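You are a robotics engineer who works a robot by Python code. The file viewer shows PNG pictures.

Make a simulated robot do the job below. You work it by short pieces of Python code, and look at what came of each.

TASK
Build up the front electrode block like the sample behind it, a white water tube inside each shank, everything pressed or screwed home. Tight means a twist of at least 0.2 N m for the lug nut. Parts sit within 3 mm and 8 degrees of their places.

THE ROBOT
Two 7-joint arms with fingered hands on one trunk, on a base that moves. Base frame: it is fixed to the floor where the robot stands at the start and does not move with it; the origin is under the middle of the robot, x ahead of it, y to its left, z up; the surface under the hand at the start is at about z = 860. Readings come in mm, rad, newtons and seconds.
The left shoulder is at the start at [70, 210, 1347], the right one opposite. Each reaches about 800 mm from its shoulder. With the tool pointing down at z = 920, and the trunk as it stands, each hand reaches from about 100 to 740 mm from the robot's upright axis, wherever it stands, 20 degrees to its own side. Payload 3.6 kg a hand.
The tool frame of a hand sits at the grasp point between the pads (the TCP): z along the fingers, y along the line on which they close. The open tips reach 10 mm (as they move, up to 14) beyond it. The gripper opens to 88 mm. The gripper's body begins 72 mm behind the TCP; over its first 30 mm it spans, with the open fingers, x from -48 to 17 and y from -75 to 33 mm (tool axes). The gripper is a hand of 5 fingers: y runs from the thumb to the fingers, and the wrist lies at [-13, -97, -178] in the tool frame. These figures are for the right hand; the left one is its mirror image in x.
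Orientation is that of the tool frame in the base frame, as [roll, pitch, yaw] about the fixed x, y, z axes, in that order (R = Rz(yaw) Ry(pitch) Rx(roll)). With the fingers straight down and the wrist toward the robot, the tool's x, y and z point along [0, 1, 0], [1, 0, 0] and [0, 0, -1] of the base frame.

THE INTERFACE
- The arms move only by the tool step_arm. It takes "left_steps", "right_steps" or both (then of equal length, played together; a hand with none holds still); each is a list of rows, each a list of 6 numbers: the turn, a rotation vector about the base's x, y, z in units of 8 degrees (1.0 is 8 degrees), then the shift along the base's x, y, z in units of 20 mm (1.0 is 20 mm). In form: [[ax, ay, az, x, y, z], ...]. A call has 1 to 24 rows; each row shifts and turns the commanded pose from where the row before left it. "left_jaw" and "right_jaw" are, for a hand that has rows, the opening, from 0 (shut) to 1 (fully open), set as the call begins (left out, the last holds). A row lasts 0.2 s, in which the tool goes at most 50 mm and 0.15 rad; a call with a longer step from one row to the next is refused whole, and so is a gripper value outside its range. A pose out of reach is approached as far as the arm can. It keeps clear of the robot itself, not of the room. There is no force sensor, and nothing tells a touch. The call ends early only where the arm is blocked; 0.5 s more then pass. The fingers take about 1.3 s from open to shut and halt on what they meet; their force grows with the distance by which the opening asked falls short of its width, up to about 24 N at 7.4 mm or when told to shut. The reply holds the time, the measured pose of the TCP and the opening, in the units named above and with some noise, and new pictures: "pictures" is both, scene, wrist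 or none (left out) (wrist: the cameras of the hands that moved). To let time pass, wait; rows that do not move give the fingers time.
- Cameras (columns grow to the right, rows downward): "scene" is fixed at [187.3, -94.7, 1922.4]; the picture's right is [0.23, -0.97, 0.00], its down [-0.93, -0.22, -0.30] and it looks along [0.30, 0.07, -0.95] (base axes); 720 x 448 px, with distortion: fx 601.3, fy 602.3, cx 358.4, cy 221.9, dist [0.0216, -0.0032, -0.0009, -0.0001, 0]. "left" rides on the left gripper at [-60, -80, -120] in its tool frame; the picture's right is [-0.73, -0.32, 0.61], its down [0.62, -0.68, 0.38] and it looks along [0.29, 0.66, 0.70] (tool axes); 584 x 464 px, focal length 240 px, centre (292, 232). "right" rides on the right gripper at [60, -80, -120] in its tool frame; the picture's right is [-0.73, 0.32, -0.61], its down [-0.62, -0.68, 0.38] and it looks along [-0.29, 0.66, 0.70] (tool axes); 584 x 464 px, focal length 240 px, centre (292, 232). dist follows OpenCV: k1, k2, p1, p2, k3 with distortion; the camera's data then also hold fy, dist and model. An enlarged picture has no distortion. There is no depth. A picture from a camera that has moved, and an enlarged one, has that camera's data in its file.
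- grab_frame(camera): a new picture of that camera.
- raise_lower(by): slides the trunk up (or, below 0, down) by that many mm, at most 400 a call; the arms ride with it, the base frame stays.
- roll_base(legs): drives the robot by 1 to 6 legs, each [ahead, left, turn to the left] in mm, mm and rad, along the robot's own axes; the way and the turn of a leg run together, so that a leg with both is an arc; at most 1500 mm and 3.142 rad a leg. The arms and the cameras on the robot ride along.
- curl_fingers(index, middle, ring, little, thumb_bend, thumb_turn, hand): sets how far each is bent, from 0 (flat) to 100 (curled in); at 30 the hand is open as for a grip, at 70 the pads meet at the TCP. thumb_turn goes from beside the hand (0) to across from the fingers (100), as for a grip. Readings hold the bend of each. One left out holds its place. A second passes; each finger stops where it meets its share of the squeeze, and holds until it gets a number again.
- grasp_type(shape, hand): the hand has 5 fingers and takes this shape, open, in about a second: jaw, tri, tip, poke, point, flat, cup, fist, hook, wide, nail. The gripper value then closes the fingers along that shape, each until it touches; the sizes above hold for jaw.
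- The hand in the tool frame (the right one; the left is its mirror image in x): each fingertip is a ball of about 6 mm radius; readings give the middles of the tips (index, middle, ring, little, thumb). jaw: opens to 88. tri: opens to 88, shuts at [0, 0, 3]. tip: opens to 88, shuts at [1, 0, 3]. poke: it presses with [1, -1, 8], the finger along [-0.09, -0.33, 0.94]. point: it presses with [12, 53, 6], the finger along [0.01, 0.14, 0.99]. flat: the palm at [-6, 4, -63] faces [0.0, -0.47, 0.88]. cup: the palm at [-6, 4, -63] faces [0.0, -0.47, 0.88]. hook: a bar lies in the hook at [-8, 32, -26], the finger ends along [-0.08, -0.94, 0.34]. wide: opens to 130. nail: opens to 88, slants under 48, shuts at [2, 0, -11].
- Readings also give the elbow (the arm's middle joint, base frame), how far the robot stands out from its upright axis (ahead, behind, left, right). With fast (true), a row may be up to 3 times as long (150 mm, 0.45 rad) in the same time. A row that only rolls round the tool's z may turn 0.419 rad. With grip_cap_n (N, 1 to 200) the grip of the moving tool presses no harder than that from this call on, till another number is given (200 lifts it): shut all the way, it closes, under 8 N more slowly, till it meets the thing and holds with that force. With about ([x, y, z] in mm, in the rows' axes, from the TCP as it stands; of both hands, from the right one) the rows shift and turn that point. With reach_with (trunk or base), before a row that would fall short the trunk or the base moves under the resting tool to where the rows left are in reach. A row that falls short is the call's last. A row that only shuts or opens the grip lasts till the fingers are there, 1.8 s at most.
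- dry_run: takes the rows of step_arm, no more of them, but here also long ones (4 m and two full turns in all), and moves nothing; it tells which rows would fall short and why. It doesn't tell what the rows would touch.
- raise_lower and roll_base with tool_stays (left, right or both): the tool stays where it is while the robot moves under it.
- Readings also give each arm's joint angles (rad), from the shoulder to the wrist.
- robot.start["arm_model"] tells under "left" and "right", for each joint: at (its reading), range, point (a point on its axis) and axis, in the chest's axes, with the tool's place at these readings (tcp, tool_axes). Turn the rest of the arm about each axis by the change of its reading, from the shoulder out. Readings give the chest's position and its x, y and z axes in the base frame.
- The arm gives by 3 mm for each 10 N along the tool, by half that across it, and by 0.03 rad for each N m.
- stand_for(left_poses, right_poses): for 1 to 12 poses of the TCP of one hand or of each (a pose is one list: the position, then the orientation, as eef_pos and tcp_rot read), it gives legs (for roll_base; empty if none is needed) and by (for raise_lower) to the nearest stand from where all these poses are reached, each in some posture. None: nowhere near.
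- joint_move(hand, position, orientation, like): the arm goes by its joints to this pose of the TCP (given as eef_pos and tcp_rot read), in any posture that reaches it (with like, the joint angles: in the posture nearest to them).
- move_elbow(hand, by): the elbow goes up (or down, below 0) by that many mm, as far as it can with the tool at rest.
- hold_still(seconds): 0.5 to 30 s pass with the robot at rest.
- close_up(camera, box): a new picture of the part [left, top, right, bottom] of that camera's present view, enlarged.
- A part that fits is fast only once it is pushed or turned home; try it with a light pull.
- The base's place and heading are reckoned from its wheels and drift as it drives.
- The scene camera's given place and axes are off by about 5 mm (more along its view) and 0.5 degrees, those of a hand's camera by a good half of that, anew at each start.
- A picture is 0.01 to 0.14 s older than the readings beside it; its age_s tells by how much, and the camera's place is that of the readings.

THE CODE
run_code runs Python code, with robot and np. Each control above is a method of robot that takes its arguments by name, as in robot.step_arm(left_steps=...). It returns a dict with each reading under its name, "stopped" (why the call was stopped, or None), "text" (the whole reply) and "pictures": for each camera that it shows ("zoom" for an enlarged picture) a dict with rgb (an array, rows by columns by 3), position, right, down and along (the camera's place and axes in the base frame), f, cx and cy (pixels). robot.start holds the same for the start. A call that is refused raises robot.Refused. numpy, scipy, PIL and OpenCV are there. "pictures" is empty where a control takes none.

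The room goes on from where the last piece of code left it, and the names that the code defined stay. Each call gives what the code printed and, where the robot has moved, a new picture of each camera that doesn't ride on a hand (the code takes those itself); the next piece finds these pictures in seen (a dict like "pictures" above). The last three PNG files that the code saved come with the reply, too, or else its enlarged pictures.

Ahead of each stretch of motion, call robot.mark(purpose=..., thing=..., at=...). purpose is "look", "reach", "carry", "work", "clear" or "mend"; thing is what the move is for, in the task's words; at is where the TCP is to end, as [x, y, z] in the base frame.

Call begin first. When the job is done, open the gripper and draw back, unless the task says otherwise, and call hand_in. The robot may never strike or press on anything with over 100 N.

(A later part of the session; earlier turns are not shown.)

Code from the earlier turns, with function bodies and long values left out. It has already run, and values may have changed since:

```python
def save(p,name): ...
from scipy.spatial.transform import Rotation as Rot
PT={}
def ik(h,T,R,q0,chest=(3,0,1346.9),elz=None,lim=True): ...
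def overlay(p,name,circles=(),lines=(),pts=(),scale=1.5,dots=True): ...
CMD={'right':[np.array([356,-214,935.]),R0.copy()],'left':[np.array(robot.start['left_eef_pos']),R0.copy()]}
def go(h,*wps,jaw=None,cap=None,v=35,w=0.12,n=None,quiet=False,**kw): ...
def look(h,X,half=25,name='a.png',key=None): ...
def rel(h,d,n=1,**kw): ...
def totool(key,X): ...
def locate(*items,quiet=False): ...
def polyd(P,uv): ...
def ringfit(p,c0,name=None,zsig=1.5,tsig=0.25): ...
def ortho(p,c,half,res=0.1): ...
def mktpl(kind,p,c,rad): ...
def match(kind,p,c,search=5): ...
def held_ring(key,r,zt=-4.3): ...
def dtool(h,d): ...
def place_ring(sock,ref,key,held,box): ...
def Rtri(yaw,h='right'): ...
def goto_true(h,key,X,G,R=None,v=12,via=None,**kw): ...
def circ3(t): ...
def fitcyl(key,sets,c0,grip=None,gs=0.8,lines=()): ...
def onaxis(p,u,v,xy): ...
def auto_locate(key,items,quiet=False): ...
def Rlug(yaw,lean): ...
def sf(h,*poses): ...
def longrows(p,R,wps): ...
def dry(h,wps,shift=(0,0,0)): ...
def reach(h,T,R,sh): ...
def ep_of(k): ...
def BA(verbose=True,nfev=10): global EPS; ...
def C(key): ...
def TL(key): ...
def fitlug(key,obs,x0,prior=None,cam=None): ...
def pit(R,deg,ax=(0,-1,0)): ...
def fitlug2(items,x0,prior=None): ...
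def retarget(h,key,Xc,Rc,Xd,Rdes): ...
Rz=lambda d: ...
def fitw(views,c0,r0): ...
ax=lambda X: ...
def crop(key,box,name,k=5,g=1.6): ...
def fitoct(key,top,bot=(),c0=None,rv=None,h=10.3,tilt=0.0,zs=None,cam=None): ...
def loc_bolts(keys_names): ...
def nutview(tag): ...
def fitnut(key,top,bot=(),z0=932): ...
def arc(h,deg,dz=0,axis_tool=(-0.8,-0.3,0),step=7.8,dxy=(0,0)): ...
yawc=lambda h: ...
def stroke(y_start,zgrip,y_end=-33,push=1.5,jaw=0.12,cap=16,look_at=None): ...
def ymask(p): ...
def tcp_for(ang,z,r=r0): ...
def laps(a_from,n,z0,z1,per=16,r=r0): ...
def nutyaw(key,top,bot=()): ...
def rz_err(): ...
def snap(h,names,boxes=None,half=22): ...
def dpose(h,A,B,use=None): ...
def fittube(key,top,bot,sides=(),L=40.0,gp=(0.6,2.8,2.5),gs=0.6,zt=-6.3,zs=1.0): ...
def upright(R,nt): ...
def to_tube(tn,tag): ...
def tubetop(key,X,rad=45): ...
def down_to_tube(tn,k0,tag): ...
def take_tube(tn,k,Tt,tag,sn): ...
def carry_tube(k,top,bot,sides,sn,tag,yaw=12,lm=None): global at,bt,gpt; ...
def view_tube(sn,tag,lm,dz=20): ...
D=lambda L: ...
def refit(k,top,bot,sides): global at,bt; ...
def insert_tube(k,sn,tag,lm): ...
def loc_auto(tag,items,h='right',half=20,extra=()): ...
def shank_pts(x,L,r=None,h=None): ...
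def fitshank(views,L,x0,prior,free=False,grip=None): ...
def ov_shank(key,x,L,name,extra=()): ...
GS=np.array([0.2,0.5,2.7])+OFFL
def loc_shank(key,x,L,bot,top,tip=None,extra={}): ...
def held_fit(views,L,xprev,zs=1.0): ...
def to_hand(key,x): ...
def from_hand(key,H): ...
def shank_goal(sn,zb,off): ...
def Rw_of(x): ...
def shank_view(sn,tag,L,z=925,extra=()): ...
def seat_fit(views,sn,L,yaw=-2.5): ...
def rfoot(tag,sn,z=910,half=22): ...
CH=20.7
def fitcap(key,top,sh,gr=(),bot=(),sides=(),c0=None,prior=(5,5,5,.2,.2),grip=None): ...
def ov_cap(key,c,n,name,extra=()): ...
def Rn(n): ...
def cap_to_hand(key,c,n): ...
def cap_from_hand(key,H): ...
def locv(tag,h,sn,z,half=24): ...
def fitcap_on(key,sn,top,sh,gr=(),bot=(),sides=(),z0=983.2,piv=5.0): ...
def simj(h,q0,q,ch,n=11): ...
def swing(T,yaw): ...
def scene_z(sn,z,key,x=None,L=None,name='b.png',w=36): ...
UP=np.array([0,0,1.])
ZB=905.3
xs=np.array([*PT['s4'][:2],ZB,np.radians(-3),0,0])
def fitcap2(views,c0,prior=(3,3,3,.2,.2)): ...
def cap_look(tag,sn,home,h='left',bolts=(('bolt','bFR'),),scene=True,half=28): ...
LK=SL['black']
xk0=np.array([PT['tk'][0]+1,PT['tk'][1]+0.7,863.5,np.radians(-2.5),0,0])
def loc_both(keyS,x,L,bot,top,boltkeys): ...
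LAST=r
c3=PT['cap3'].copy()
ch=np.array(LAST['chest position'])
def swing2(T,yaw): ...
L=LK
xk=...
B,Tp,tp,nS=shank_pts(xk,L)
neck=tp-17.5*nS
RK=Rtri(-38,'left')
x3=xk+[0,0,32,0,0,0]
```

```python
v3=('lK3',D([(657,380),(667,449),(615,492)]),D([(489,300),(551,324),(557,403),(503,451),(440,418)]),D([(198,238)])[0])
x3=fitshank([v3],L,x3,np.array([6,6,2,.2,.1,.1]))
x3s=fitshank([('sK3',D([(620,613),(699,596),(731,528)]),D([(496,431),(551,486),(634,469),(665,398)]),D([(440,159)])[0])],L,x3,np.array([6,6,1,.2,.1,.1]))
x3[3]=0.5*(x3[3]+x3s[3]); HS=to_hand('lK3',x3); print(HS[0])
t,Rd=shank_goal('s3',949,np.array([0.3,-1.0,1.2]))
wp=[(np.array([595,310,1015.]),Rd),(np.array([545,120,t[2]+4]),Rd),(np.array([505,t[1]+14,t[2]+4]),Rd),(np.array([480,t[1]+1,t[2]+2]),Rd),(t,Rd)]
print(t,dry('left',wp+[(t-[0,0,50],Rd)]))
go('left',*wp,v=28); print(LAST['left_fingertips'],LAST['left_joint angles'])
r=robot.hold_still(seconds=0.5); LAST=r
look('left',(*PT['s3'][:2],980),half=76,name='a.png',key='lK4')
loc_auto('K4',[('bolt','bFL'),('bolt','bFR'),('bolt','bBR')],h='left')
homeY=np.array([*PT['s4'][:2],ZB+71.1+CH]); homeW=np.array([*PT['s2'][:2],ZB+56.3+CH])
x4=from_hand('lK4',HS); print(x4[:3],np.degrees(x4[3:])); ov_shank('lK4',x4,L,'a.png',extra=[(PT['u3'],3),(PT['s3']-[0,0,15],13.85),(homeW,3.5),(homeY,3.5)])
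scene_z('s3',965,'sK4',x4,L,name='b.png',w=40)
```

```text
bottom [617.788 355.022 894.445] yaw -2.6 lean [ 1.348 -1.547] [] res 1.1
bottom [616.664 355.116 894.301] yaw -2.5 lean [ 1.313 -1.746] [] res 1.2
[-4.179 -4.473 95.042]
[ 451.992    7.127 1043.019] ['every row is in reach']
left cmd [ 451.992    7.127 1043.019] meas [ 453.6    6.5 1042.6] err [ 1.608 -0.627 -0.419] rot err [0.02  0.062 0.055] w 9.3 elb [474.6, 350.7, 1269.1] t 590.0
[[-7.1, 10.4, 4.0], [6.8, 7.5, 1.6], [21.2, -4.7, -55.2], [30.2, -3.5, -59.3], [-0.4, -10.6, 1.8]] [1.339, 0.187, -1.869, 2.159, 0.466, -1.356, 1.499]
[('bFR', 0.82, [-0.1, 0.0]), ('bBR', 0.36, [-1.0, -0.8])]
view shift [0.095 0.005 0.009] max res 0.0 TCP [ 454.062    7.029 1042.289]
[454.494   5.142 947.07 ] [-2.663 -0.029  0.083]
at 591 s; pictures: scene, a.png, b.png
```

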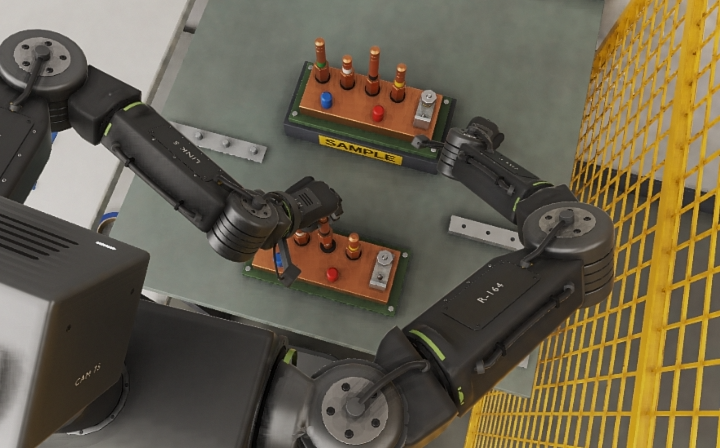

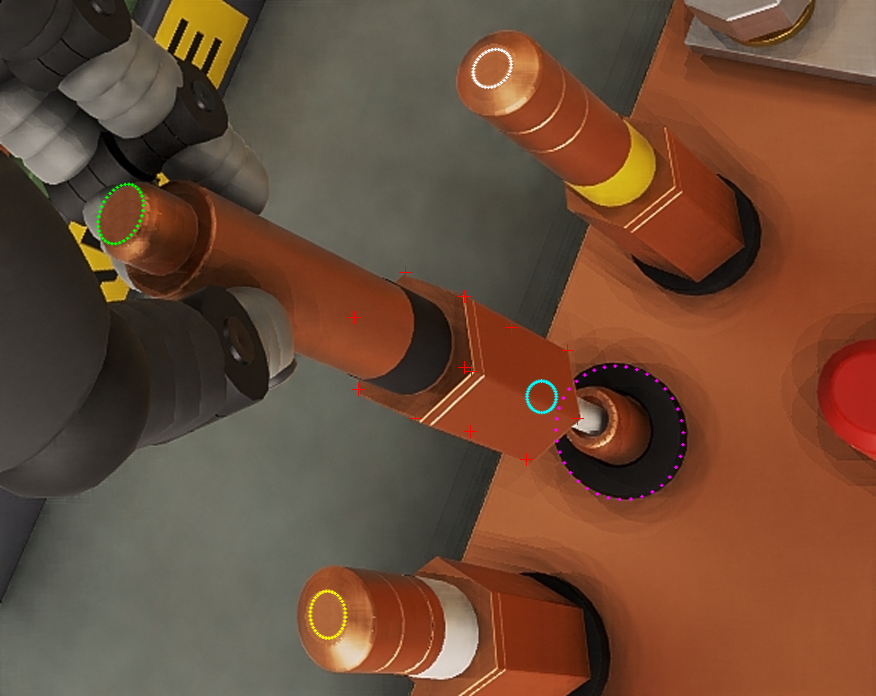

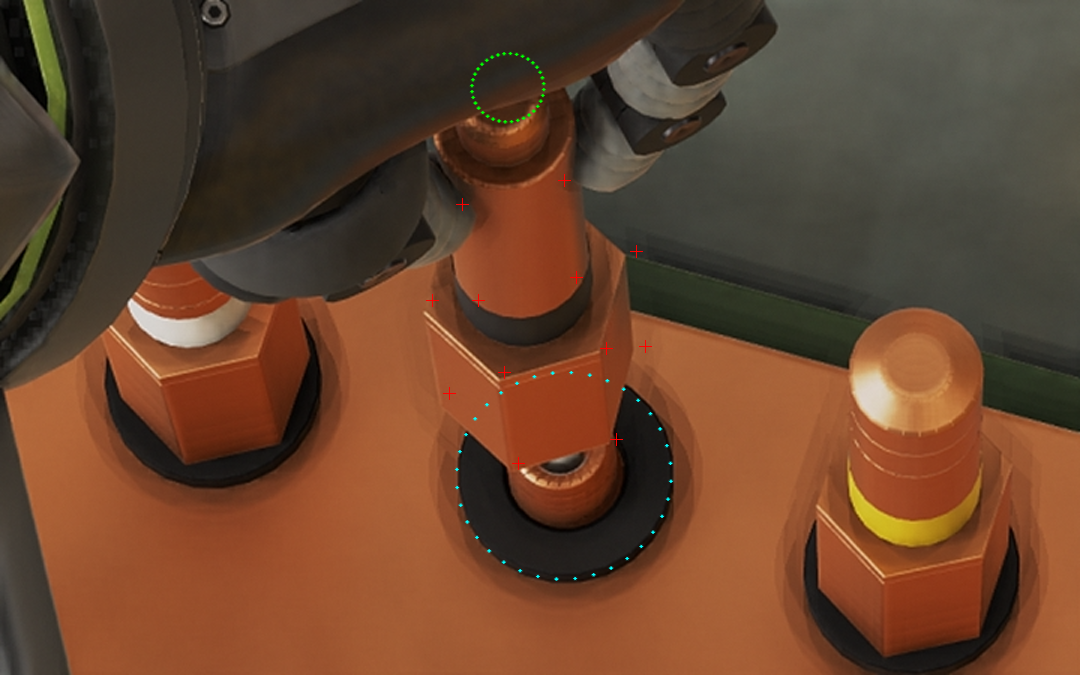

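```python
v4=('lK4',D([(569,352),(579,421),(528,462)]),D([(405,274),(465,297),(473,373),(419,421),(359,392)]),D([(123,213)])[0])
s4v=('sK4',D([(442,405),(513,472),(608,444),(633,350)]),D([(425,311),(499,381),(600,353),(626,256)]),None)
x4c=fitshank([v4,s4v],L,x4,np.array([6,6,2,.2,.1,.1])); HS=to_hand('lK4',x4c); print(HS[0])
t,Rd=retarget('left','lK4',x4c[:3],Rw_of(x4c),[*PT['s3'][:2],922.5],Rz(-2.5))
print(t-CMD['left'][0],np.degrees(Rot.from_matrix(Rd@CMD['left'][1].T).as_rotvec()))
dz=CMD['left'][0][2]-t[2]
go('left',(t+[0,0,dz-4],Rd),(t,Rd),v=7); print(LAST['left_fingertips'])
r=robot.hold_still(seconds=0.5); LAST=r
look('left',(*PT['s3'][:2],962),half=70,name='a.png',key='lK5')
loc_auto('K5',[('bolt','bFR')],h='left')
x5=from_hand('lK5',HS); print(x5[:3],np.degrees(x5[3:])); ov_shank('lK5',x5,L,'a.png',extra=[(PT['s3']-[0,0,15],13.85),(homeW,3.5),(homeY,3.5)])
scene_z('s3',950,'sK5',x5,L,name='b.png',w=40)
```

```text
bottom [452.834   5.823 949.252] yaw -0.9 lean [-0.045 -0.29 ] [] res 1.4
[-4.598 -6.059 92.741]
[  0.153  -1.101 -26.761] [-0.289  0.049 -1.633]
left cmd [ 452.145    6.027 1016.259] meas [ 452.     6.1 1016.6] err [-0.145  0.073  0.341] rot err [-0.048 -0.067  0.075] w 9.3 elb [470.1, 349.6, 1255.9] t 592.1
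[[-6.8, 9.2, 3.7], [6.8, 7.5, 1.6], [21.2, -4.7, -55.2], [30.2, -3.5, -59.3], [-0.4, -10.6, 1.8]]
[('bFR', 0.81, [-1.0, 1.1])]
view shift [ 0.896 -0.76   0.525] max res 0.2 TCP [ 452.699    5.145 1016.994]
[451.406   3.457 923.965] [-2.142 -0.025 -0.027]
at 593 s; pictures: scene, a.png, b.png
```

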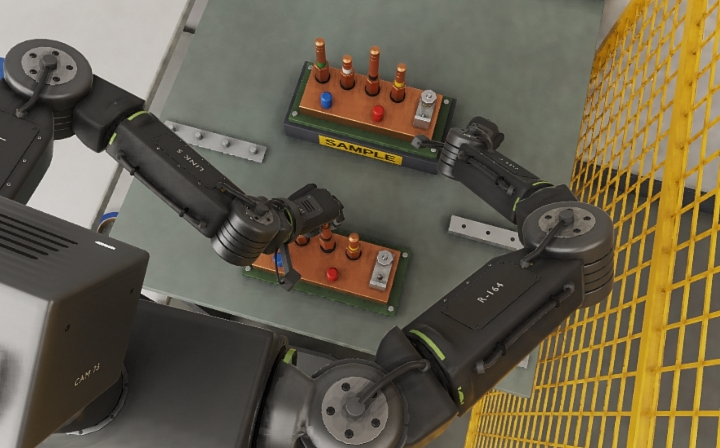

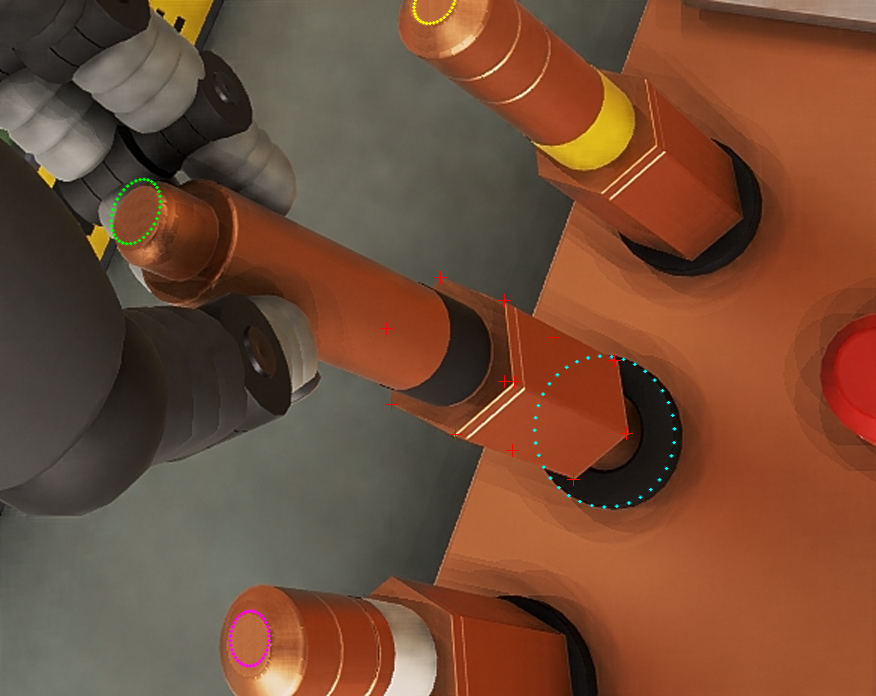

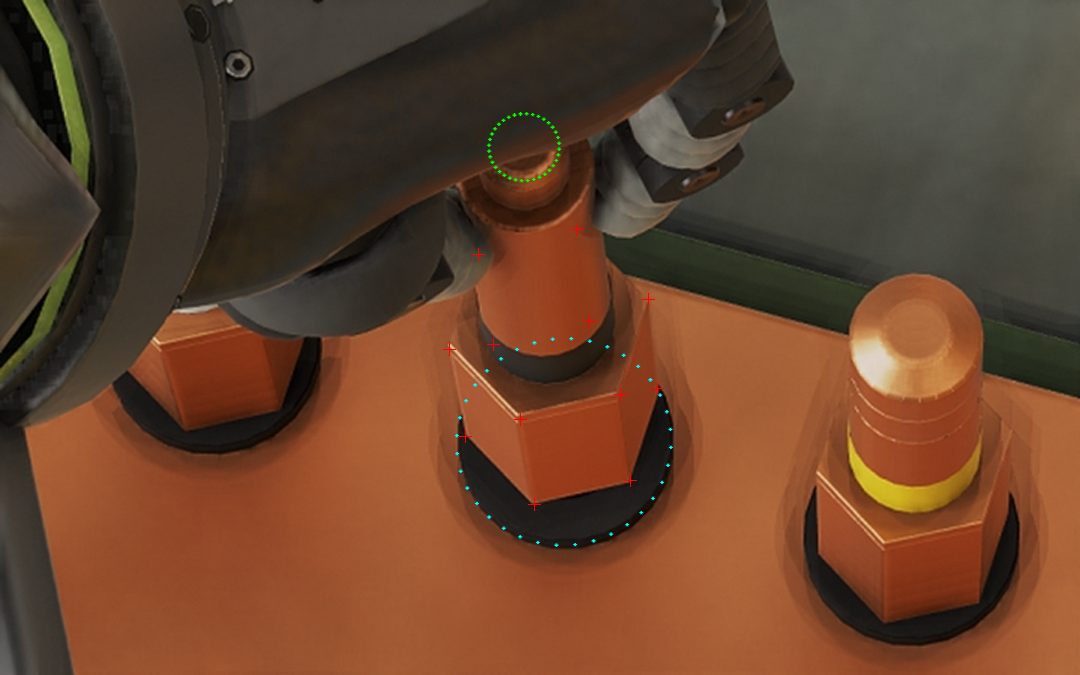

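```python
p0=CMD['left'][0].copy(); d=np.array([1.3,0.8,0])
go('left',p0+d+[0,0,-2],n=1,quiet=True)
go('left',p0+d+[0,0,-11],n=3); print(LAST['left_fingertips'])
look('left',(*PT['s3'][:2],955),half=70,name='a.png',key='lK6')
loc_auto('K6',[('bolt','bFR')],h='left')
x6=from_hand('lK6',HS); print(x6[:3],np.degrees(x6[3:])); ov_shank('lK6',x6,L,'a.png',extra=[(PT['s3']-[0,0,15],13.85),(homeW,3.5),(homeY,3.5)])
scene_z('s3',945,'sK6',x6,L,name='b.png',w=40)
```

```text
left cmd [ 453.445    6.827 1005.259] meas [ 454.6    5.6 1007. ] err [ 1.155 -1.227  1.741] rot err [-0.137  0.006  0.018] w 8.5 elb [467.9, 352.6, 1249.9] t 593.9
[[-8.6, 10.3, 3.8], [6.9, 9.2, 2.2], [21.2, -4.7, -55.2], [30.2, -3.5, -59.3], [-0.1, -10.9, 1.8]]
[('bFR', 0.81, [0.3, -0.2])]
view shift [-0.277  0.129 -0.108] max res 0.0 TCP [ 454.495    5.632 1006.555]
[453.179   3.799 913.53 ] [-2.261 -0.116 -0.016]
at 594 s; pictures: scene, a.png, b.png
```

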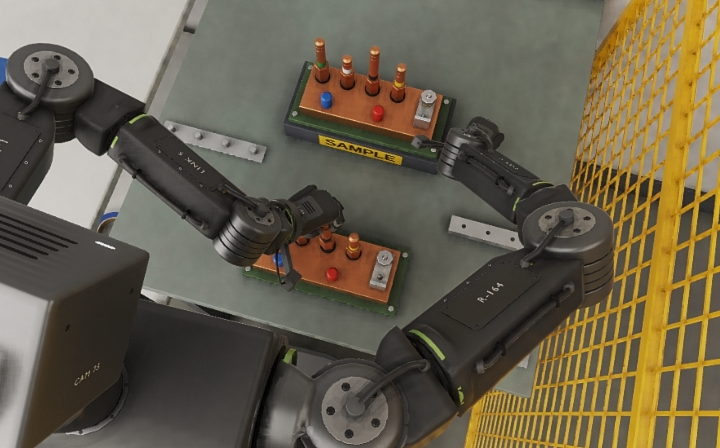

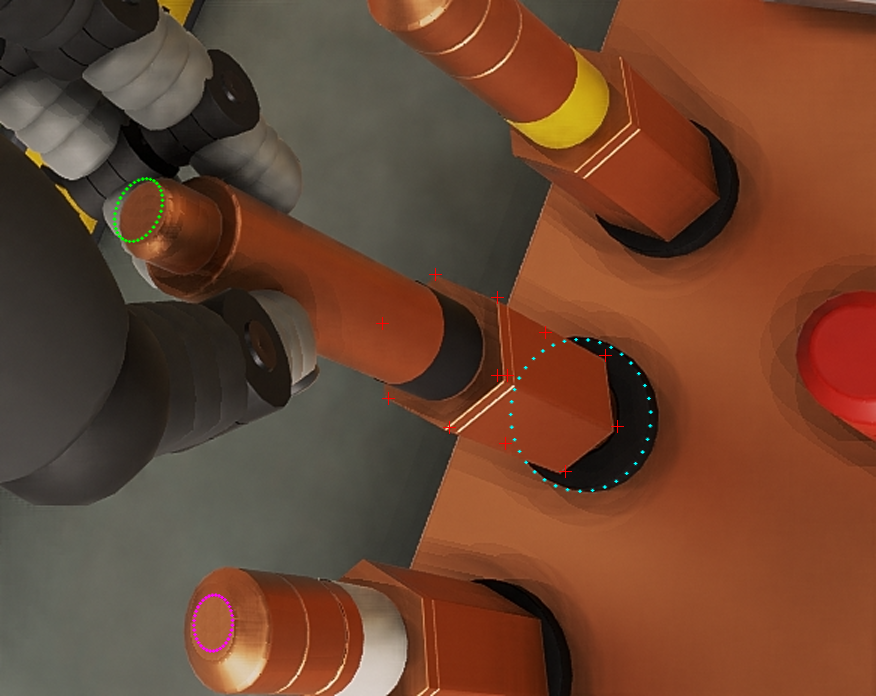

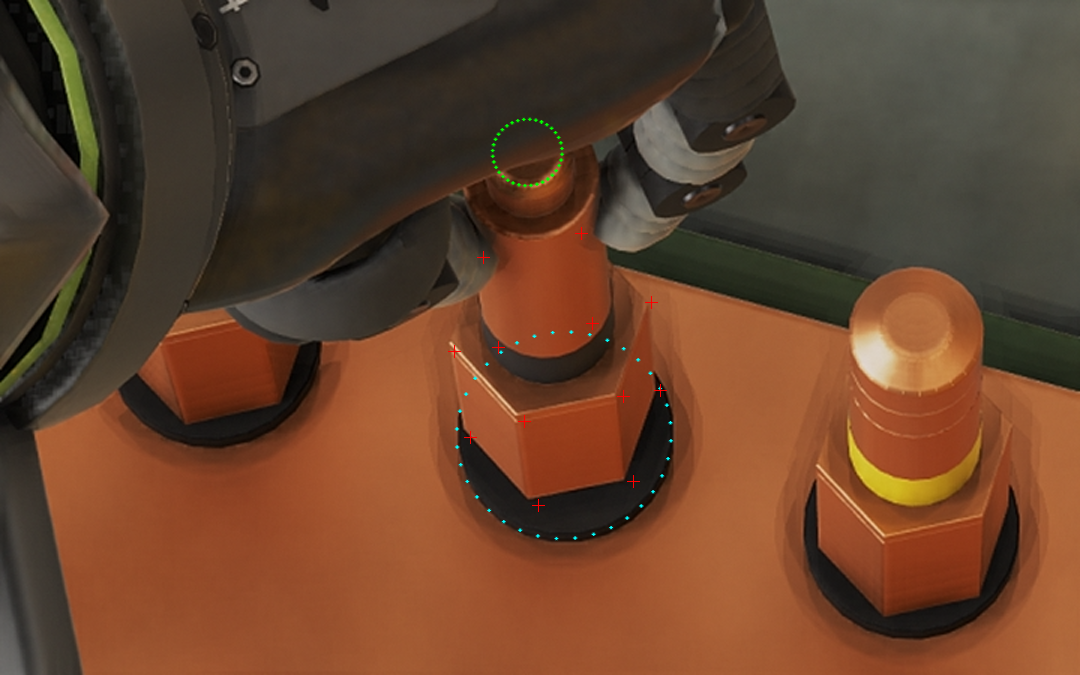

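```python
robot.mark(purpose='work',thing='press the black shank home',at=[454.3,6,998])
rel('left',[-0.2,0.4,-12.5],n=5); print(LAST['left_fingertips'])
r=robot.hold_still(seconds=0.5); LAST=r
look('left',(*PT['s3'][:2],950),half=70,name='a.png',key='lK7')
loc_auto('K7',[('bolt','bFR')],h='left')
x7=from_hand('lK7',HS); print(x7[:3],np.degrees(x7[3:]))
xsk=np.array([*PT['s3'][:2],ZB,np.radians(-3.0),0,0])
B,Tp,tp,_=shank_pts(xsk,L); B2,Tp2,_,_=shank_pts(xs,81.1)
overlay(C('lK7'),'a.png',pts=list(B)+list(Tp)+list(B2)+list(Tp2),circles=[(tp,4)])
scene_z('s3',945,'sK7',xsk,L,name='b.png',w=40)
```

```text
left cmd [453.245   7.227 992.759] meas [452.4   6.5 996.1] err [-0.845 -0.727  3.341] rot err [-0.137  0.006  0.133] w 9.7 elb [464.6, 351.5, 1240.8] t 595.4
[[-8.1, 10.6, 2.8], [7.4, 8.0, 1.4], [21.2, -4.7, -55.2], [30.2, -3.5, -59.3], [-0.1, -10.9, 1.8]]
[('bFR', 0.81, [0.8, 0.5])]
view shift [-0.798 -0.406  0.13 ] max res 0.1 TCP [454.082   5.551 996.304]
[452.771   3.669 903.279] [-2.255 -0.146 -0.019]
at 596 s; pictures: scene, a.png, b.png
```

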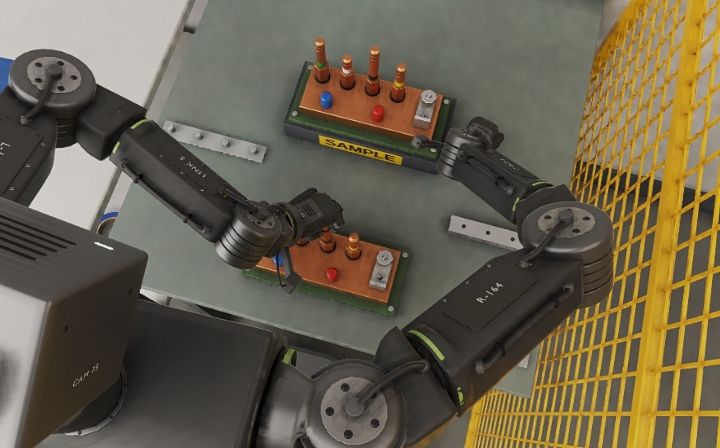

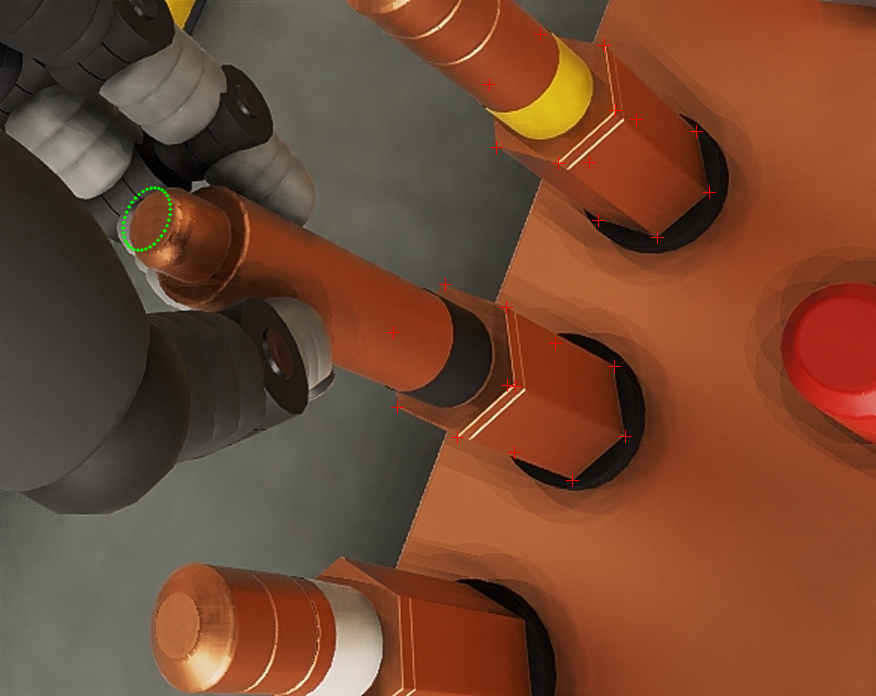

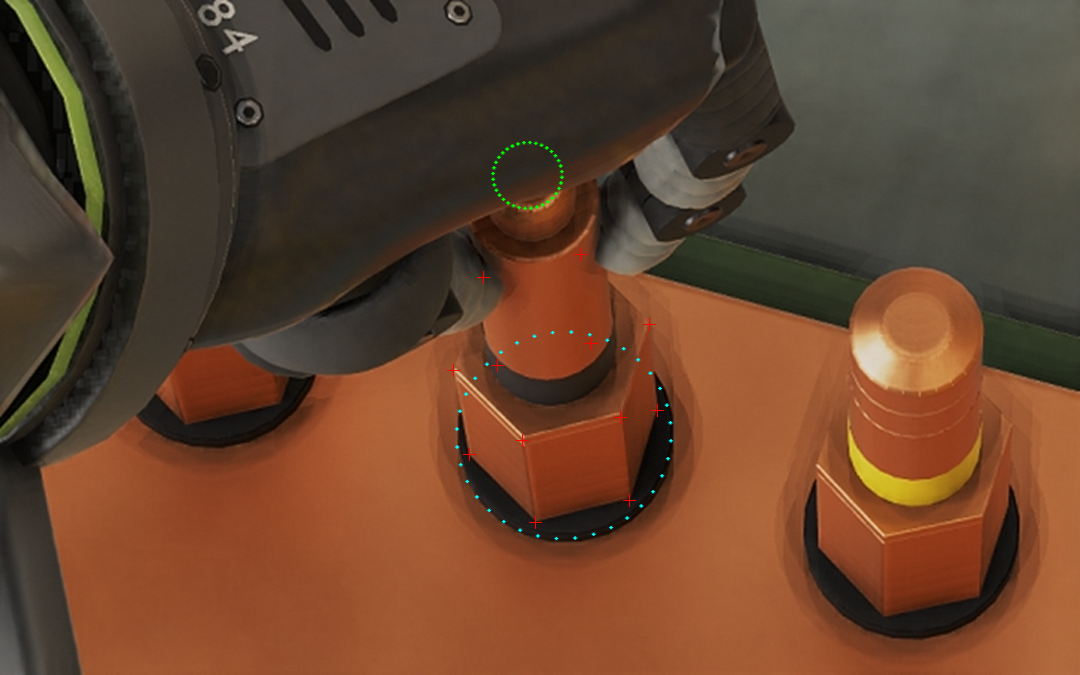

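```python
robot.mark(purpose='clear',thing='black shank',at=[490,260,1045])
p0=CMD['left'][0].copy(); Ra=CMD['left'][1].copy()
wp=[(p0+[0,0,44],Ra),(np.array([475,90,1050.]),Rtri(-45,'left')),(np.array([490,260,1045.]),Rtri(-52,'left'))]
print(dry('left',wp))
go('left',p0+[0,0,3],n=1,jaw=0.34,cap=14,quiet=True)
go('left',*wp,v=35); print(LAST['left_fingertips'])
save(robot.grab_frame(camera='left')['pictures']['left'],'a.png')
scene_z('s3',960,'sK8',xsk,L,name='b.png',w=60)
look('right',c3-[0,0,9],half=30,name='c.png',key='rF1'); ov_cap('rF1',c3,UP,'c.png')
```

```text
['every row is in reach']
left cmd [ 490.  260. 1045.] meas [ 489.2  259.8 1047.5] err [-0.8 -0.2  2.5] rot err [-0.096  0.067  0.181] w 32.0 elb [324.1, 588.7, 1343.5] t 600.2
[[-7.0, 19.7, 2.7], [6.6, 21.0, 3.6], [20.6, -6.0, -46.4], [29.8, -7.2, -52.1], [1.6, -21.6, 1.7]]
at 600 s; pictures: scene, a.png, b.png, c.png
```

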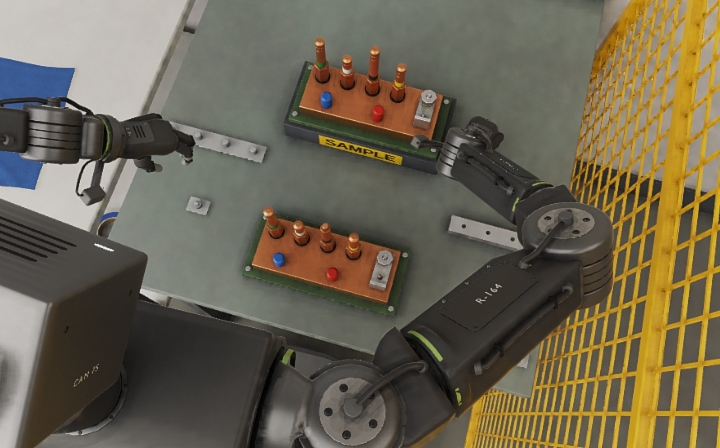

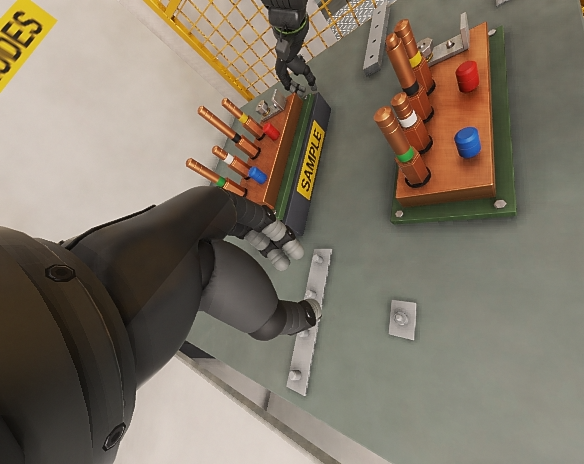

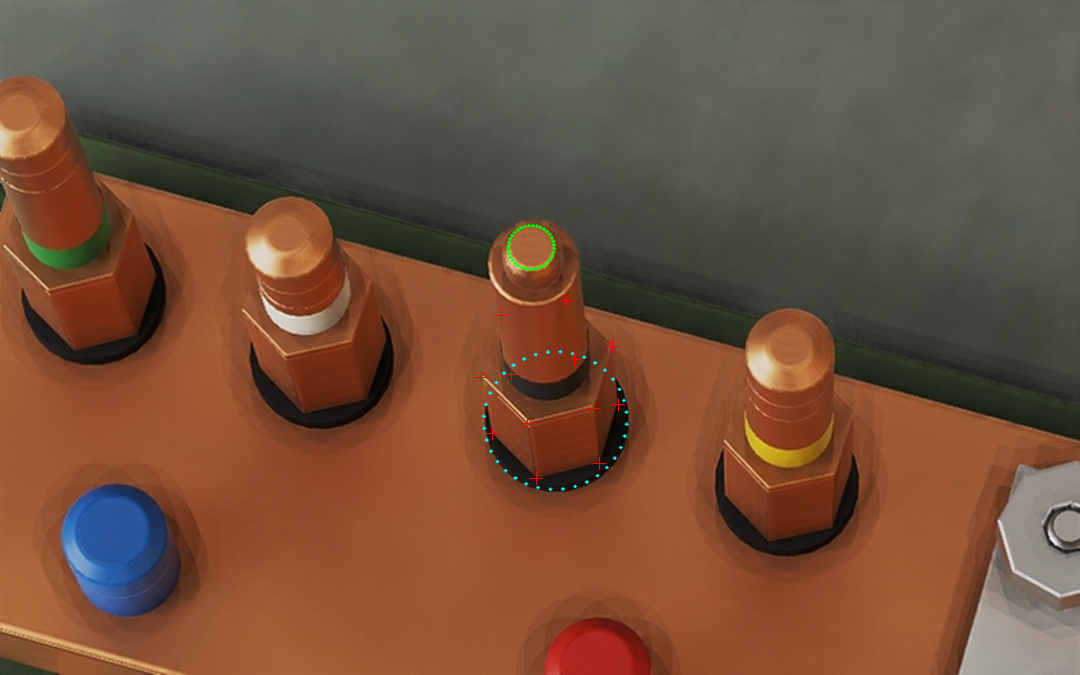

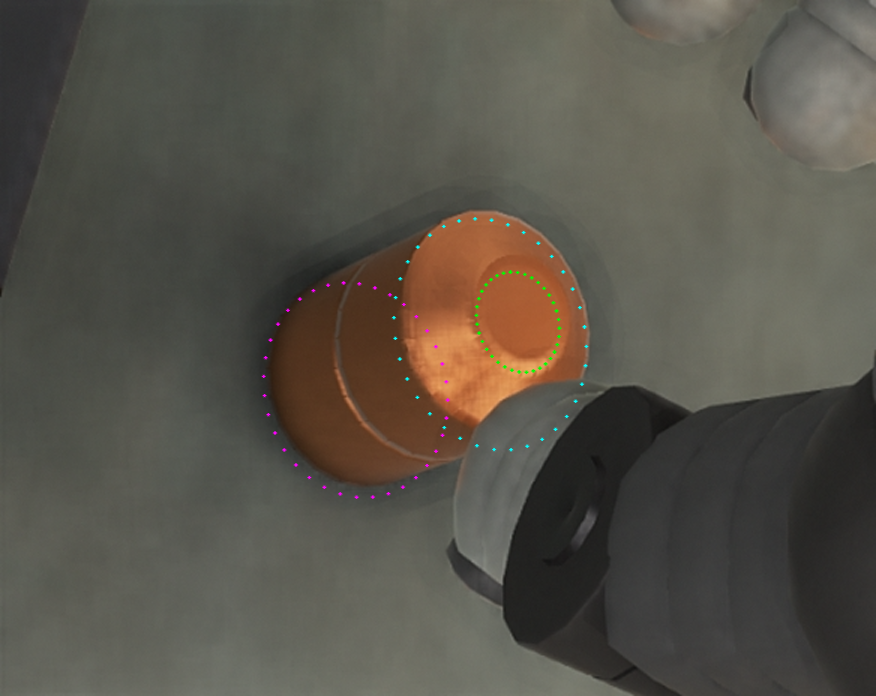

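```python
aF=(D([(524,307)])[0],D([(425,235),(405,300),(412,365),(445,408),(480,210),(540,232),(580,295),(589,350)]),D([(355,270),(338,330),(350,395),(395,447),(430,458)]),D([(305,295),(271,360),(285,430),(330,475),(370,484)]),[])
cf,nf=fitcap('rF1',*aF,c0=c3,prior=(6,6,6,.01,.01)); print(totool('rF1',cf-[0,0,9]))
locate(('rF1',{'cap3':aF[0]})); print(totool('rF1',c3-[0,0,9]))
robot.mark(purpose='reach',thing='copper cap for the black shank',at=[691,-206,875])
goto_true('right','rF1',c3-[0,0,9],np.array([-0.2,0.8,2.8]),v=12); print(LAST['stands out'])
look('right',c3-[0,0,9],half=26,name='a.png',key='rF2'); ov_cap('rF2',c3,UP,'a.png'); print(totool('rF2',c3-[0,0,9]),LAST['right_fingertips'])
```

```text
cap top [ 693.592 -208.023  878.338] lean [ 0.481 -0.226] bottom [ 693.418 -207.942  857.639] tool [-0.481  1.006 21.867] res 1.5
[-0.111  0.746 30.856]
view shift [-0.948  0.001 -0.439] max res 0.2 TCP [ 691.502 -206.211  899.69 ]
[ 1.167 -0.87  27.801]
right cmd [ 690.816 -204.881  872.517] meas [ 690.3 -204.4  875.2] err [-0.516  0.481  2.683] rot err [0.023 0.077 0.109] w 26.5 elb [404.5, -282.9, 1250.2] t 601.4
[631.0, 267.0, 551.0, 469.0]
[-0.255  2.763  0.772] [[6.8, 19.0, 2.7], [-6.8, 19.1, 3.6], [-20.3, -5.9, -47.2], [-30.4, -7.0, -51.0], [0.4, -19.3, 2.0]]
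at 601 s; pictures: scene, a.png
```

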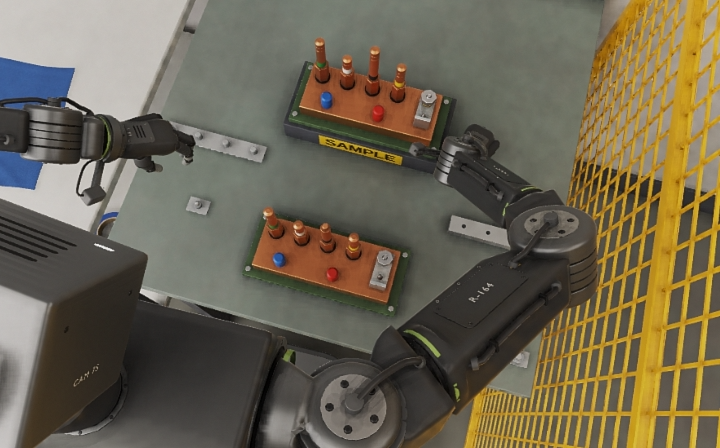

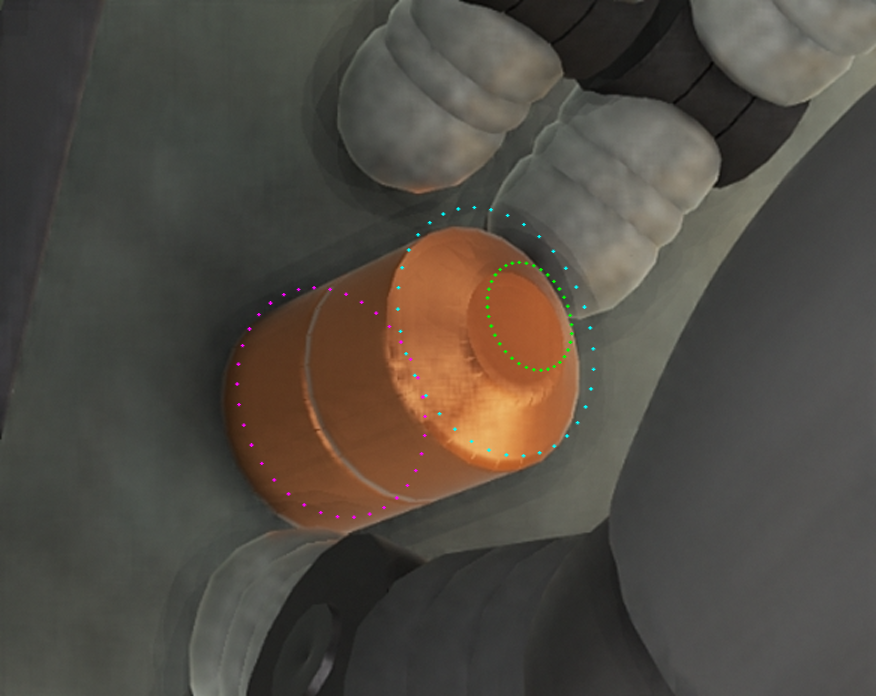

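```python
aF=(D([(516,330)])[0],D([(408,250),(388,315),(398,380),(440,440),(490,465),(460,227),(520,250),(570,320),(580,380),(560,445)]),D([(328,292),(306,360),(320,430),(370,483),(410,499)]),D([(265,315),(226,380),(240,460),(290,520),(335,530)]),D([(360,270),(460,488)]))
cf,nf=fitcap('rF2',*aF,c0=c3,prior=(6,6,6,.01,.01)); g1=totool('rF2',cf-[0,0,9])
locate(('rF2',{'cap3':aF[0]})); g2=totool('rF2',c3-[0,0,9]); print(g1,g2)
g=0.5*(g1+g2); d=CMD['right'][1]@(g-np.array([-0.2,1.0,2.6])); print(d)
rel('right',d,n=1,jaw=0.08,cap=10); print(LAST['right_fingertips'])
look('right',c3-[0,0,9],half=26,name='a.png',key='rF3'); ov_cap('rF3',c3,UP,'a.png')
ZTK=ZB+112.0
R=Rtri(24)
tgt=np.array([*PT['s3'][:2],ZTK+8+CH-9])-R@np.array([-0.5,2.2,2.2])-np.array([1.0,0.0,2.0])
p0=CMD['right'][0].copy()
wpR=[(p0+[-4,0,45],CMD['right'][1]),(np.array([635,-170,965.]),Rtri(-16)),(np.array([590,-90,1015.]),Rtri(-2)),(np.array([520,-5,1040.]),Rtri(16)),(tgt+[16,0,4],R),(tgt,R)]
print(tgt,dry('right',wpR+[(tgt-[0,0,22],R)]))
q0=np.array(LAST['right_joint angles'])
for T,yaw in (((590,-90,1015),-2),((520,-5,1040),16),(tgt,24),(tgt-[10,14,18],24),(tgt,10)): print(np.round(T),yaw,swing2(T,yaw))
```

```text
cap top [ 691.653 -207.451  878.047] lean [ 0.428 -0.405] bottom [ 691.498 -207.305  857.348] tool [-1.654  3.517 -5.355] res 1.6
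view shift [ 0.839 -0.391  0.797] max res 0.1 TCP [ 689.725 -205.437  873.336]
[-1.3    3.276  3.635] [-0.109  1.823  1.54 ]
[ 1.317 -0.956  0.079]
right cmd [ 692.133 -205.838  872.596] meas [ 690.9 -205.2  874.8] err [-1.233  0.638  2.204] rot err [0.005 0.022 0.283] w 9.1 elb [407.4, -286.1, 1255.0] t 602.1
[[8.4, 12.1, 2.8], [-7.3, 11.5, 4.0], [-20.3, -5.9, -47.2], [-30.4, -7.0, -51.0], [0.2, -12.8, 2.9]]
[ 449.559    3.904 1037.111] ['right hand would fall short: row 6 (row 6: joint 4 at its end (1 is at the shoulder); short by 13.0 mm and 0.0 rad; another posture of the arm reaches the last pose; with reach_with the robot looks for a place from which the rows are in reach)']
[ 590  -90 1015] -2 [(399, -313, 1359), (384, -327, 1330), (369, -336, 1300), (354, -340, 1270), (339, -339, 1240), (323, -333, 1210), (307, -322, 1180)]
[ 520   -5 1040] 16 [(418, -292, 1359), (405, -307, 1330), (391, -316, 1300), (376, -322, 1270), (360, -323, 1240), (343, -319, 1210), (325, -312, 1181)]
[ 450.    4. 1037.] 24 [(424, -284, 1360), (407, -304, 1330), (389, -318, 1300), (370, -327, 1270), (349, -331, 1239), (326, -331, 1209), (302, -325, 1179)]
[ 440.  -10. 1019.] 24 [(425, -283, 1360), (404, -308, 1330), (381, -326, 1300), (357, -337, 1270), (332, -343, 1239), (305, -343, 1209), (276, -338, 1179)]
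[ 450.    4. 1037.] 10 [(446, -250, 1360), (439, -262, 1345), (436, -266, 1341), (434, -270, 1337), (430, -275, 1333), (427, -279, 1328), (423, -284, 1323)]
at 602 s; pictures: scene, a.png
```

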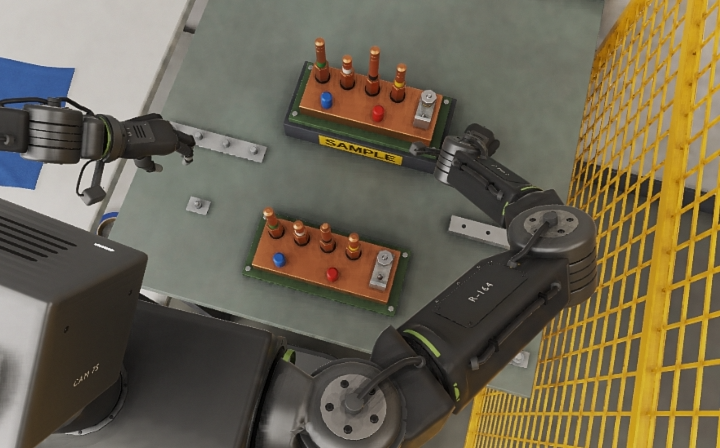

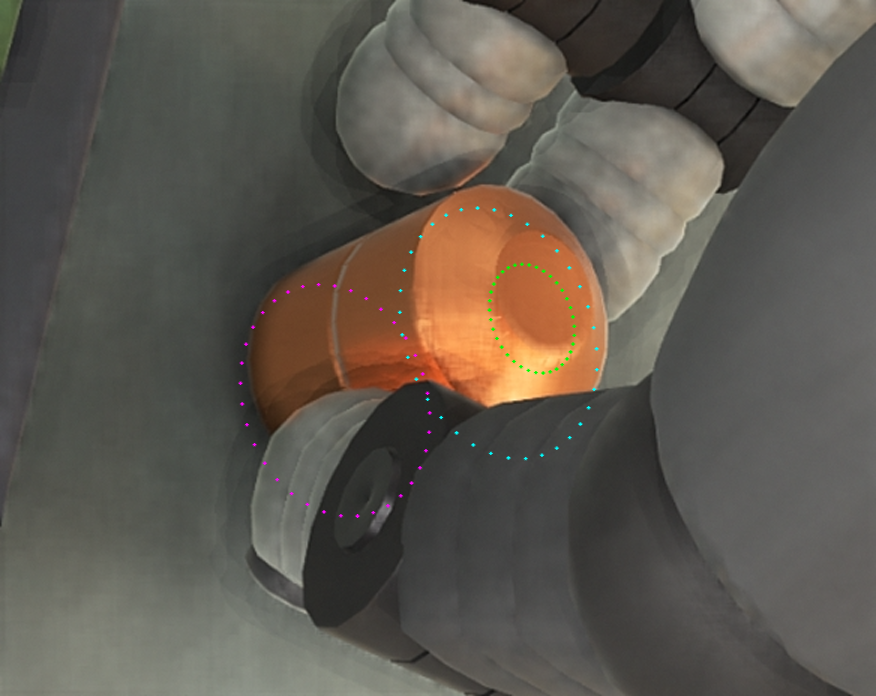

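```python
print(LAST['trunk travel left (down, up)'])
def test(shift,yaw):
    R=Rtri(yaw); tg=np.array([*PT['s3'][:2],ZTK+8+CH-9])-R@np.array([-0.5,2.2,2.2])-np.array([1.0,0.0,2.0])
    pr=np.array([*PT['s3'][:2],ZTK-10+CH+3+9])-R@np.array([7.8,18.9,3.1])-[0.6,0.6,2.6]
    w=[(np.array([635,-170,975.]),Rtri(-16)),(np.array([590,-90,1015.]),Rtri(-2)),(np.array([520,-5,1040.]),Rtri(yaw-8)),(tg+[0,0,4],R),(pr+[0,0,3],R),(tg-[0,0,22],R)]
    out=[]
    for T in (tg,pr):
        qq=np.array([1.5,0.6,-2.2,2.3,0.4,-1.2,1.9])
        for elz in (1400,1350,1300):
            q,e,el=ik('right',T+[0,0,2]-np.array(shift),R,qq,chest=ch,elz=elz-shift[2]+(0 if shift[2]==0 else 20)); out.append((round(q[3],2),round(q[5],2),round(e,1),int(el[1]+shift[1])))
    print(shift,yaw,[o[:60] for o in dry('right',w,np.array(shift))],[tuple(map(float,o)) for o in out])
for sh in ((0,0,55),(-50,0,0),(-35,0,55)):
    for yaw in (10,24,36): test(sh,yaw)
```

```text
[-883.0, 57.0]
(0, 0, 55) 10 ['every row is in reach'] [(2.41, -1.35, 0.1, -202.0), (2.41, -1.39, 0.0, -247.0), (2.41, -1.41, 0.9, -272.0), (2.46, -1.4, 0.3, -223.0), (2.46, -1.41, 0.3, -249.0), (2.46, -1.41, 1.9, -273.0)]
(0, 0, 55) 24 ['every row is in reach'] [(2.41, -1.17, 0.2, -245.0), (2.41, -1.18, 0.0, -281.0), (2.41, -1.21, 0.0, -314.0), (2.46, -1.18, 0.2, -272.0), (2.46, -1.19, 0.0, -299.0), (2.46, -1.2, 0.0, -331.0)]
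(0, 0, 55) 36 ['every row is in reach'] [(2.39, -0.97, 0.1, -273.0), (2.39, -0.97, 0.0, -306.0), (2.39, -1.0, 0.0, -333.0), (2.43, -0.95, 0.2, -300.0), (2.43, -0.95, 0.0, -327.0), (2.43, -0.98, 0.0, -351.0)]
(-50, 0, 0) 10 ['every row is in reach'] [(2.39, -1.19, 0.0, -239.0), (2.39, -1.29, 0.0, -276.0), (2.39, -1.37, 0.0, -298.0), (2.46, -1.22, 0.0, -252.0), (2.46, -1.31, 0.0, -288.0), (2.46, -1.39, 0.0, -310.0)]
(-50, 0, 0) 24 ['every row is in reach'] [(2.39, -0.99, 0.0, -267.0), (2.39, -1.07, 0.0, -302.0), (2.39, -1.15, 0.0, -321.0), (2.44, -1.0, 0.0, -285.0), (2.44, -1.07, 0.0, -318.0), (2.44, -1.15, 0.0, -337.0)]
(-50, 0, 0) 36 ['every row is in reach'] [(2.36, -0.8, 0.0, -287.0), (2.36, -0.87, 0.0, -319.0), (2.36, -0.96, 0.0, -336.0), (2.4, -0.78, 0.0, -306.0), (2.4, -0.86, 0.0, -336.0), (2.4, -0.95, 0.0, -351.0)]
(-35, 0, 55) 10 ['every row is in reach'] [(2.32, -1.22, 0.0, -211.0), (2.32, -1.29, 0.0, -260.0), (2.32, -1.35, 0.0, -291.0), (2.38, -1.26, 0.0, -224.0), (2.38, -1.32, 0.0, -272.0), (2.38, -1.37, 0.0, -303.0)]
(-35, 0, 55) 24 ['every row is in reach'] [(2.32, -1.04, 0.0, -243.0), (2.32, -1.08, 0.0, -289.0), (2.32, -1.13, 0.0, -315.0), (2.37, -1.05, 0.0, -266.0), (2.37, -1.08, 0.0, -306.0), (2.37, -1.12, 0.0, -331.0)]
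(-35, 0, 55) 36 ['every row is in reach'] [(2.29, -0.85, 0.0, -267.0), (2.29, -0.88, 0.0, -308.0), (2.29, -0.93, 0.0, -330.0), (2.33, -0.84, 0.0, -291.0), (2.33, -0.86, 0.0, -327.0), (2.33, -0.91, 0.0, -346.0)]
at 602 s; pictures: scene
```

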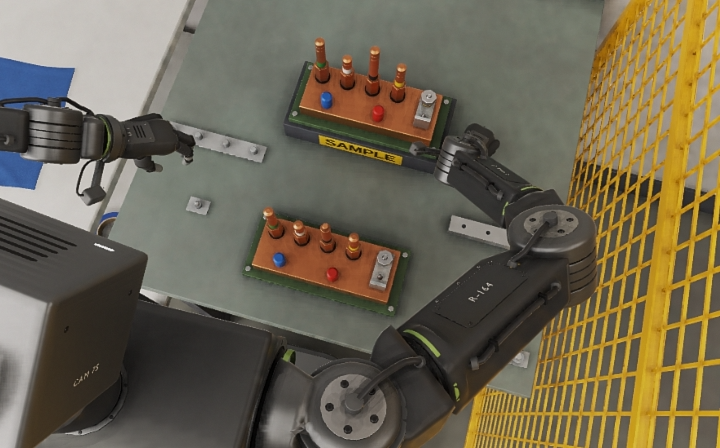

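```python
robot.mark(purpose='carry',thing='copper cap onto the black shank',at=[453,4,1020])
z0=LAST['chest position'][2]
r=robot.raise_lower(by=55); LAST=r; dzc=r['chest position'][2]-z0; print(r['stopped'],dzc,r['right_eef_pos'],r['left_eef_pos'],r['right_fingertips'])
for h in ('left','right'): CMD[h][0]=CMD[h][0]+[0,0,55]
R=Rtri(18)
tgt=np.array([*PT['s3'][:2],ZTK+8+CH-9])-R@np.array([-0.5,2.2,2.2])-np.array([1.0,0.0,2.0])
wpR=[(np.array([640,-172,972.]),Rtri(-16)),(np.array([590,-90,1015.]),Rtri(-4)),(np.array([520,-5,1041.]),Rtri(12)),(tgt+[16,0,4],R),(tgt,R)]
d=dry('right',wpR+[(tgt-[0,0,22],R)]); print(d)
if d==['every row is in reach']:
    go('right',*wpR,v=30); print(LAST['right_fingertips'],LAST['right_joint angles'],LAST['stands out'],LAST['chest position'])
    r=robot.hold_still(seconds=0.5); LAST=r
    look('right',(*PT['s3'][:2],ZTK+12),half=28,name='a.png',key='rF4')
    look('right',(*PT['s3'][:2],960),half=66,name='b.png',key='rF4s')
    loc_auto('F4',[('bolt','bFL'),('bolt','bBL'),('bolt','bFR')],h='right')
    overlay(C('rF4'),'a.png',circles=[((*PT['s3'][:2],ZTK-10),8.0),((*PT['s3'][:2],ZTK),4)])
    ov_shank('rF4s',xsk,112.,'b.png')
    look('left',(*PT['s3'][:2],ZTK+5),half=30,name='c.png',key='lF4'); overlay(C('lF4'),'c.png',circles=[((*PT['s3'][:2],ZTK-10),8.0),((*PT['s3'][:2],ZTK),4),(homeY,3.5)])
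```

```text
None 56.399999999999864 [692.2, -204.1, 930.8] [488.5, 258.4, 1100.4] [[7.2, 10.5, 2.7], [-7.5, 11.7, 4.3], [-20.5, -6.4, -53.8], [-30.9, -5.8, -57.2], [1.8, -11.2, 2.3]]
['every row is in reach']
right cmd [ 449.532    4.147 1037.111] meas [ 448.8    4.6 1043.5] err [-0.732  0.453  6.389] rot err [-0.104 -0.431 -0.005] w 11.8 elb [401.1, -297.1, 1333.6] t 606.7
[[6.9, 9.6, 2.0], [-7.5, 10.6, 4.6], [-21.0, -4.0, -55.0], [-31.6, -4.7, -59.3], [-0.1, -10.7, 1.7]] [1.342, 0.763, -2.196, 2.431, 0.12, -1.326, 1.737] [431.0, 267.0, 551.0, 479.0] [110.0, 110.5, 1401.9]
[('bFL', 0.89, [-2.2, -0.5]), ('bBL', 0.43, [-2.4, -1.2]), ('bFR', 0.16, [-0.9, -2.4])]
view shift [2.064 0.321 0.417] max res 0.3 TCP [ 450.195    3.731 1040.393]
at 607 s; pictures: scene, a.png, b.png, c.png
```

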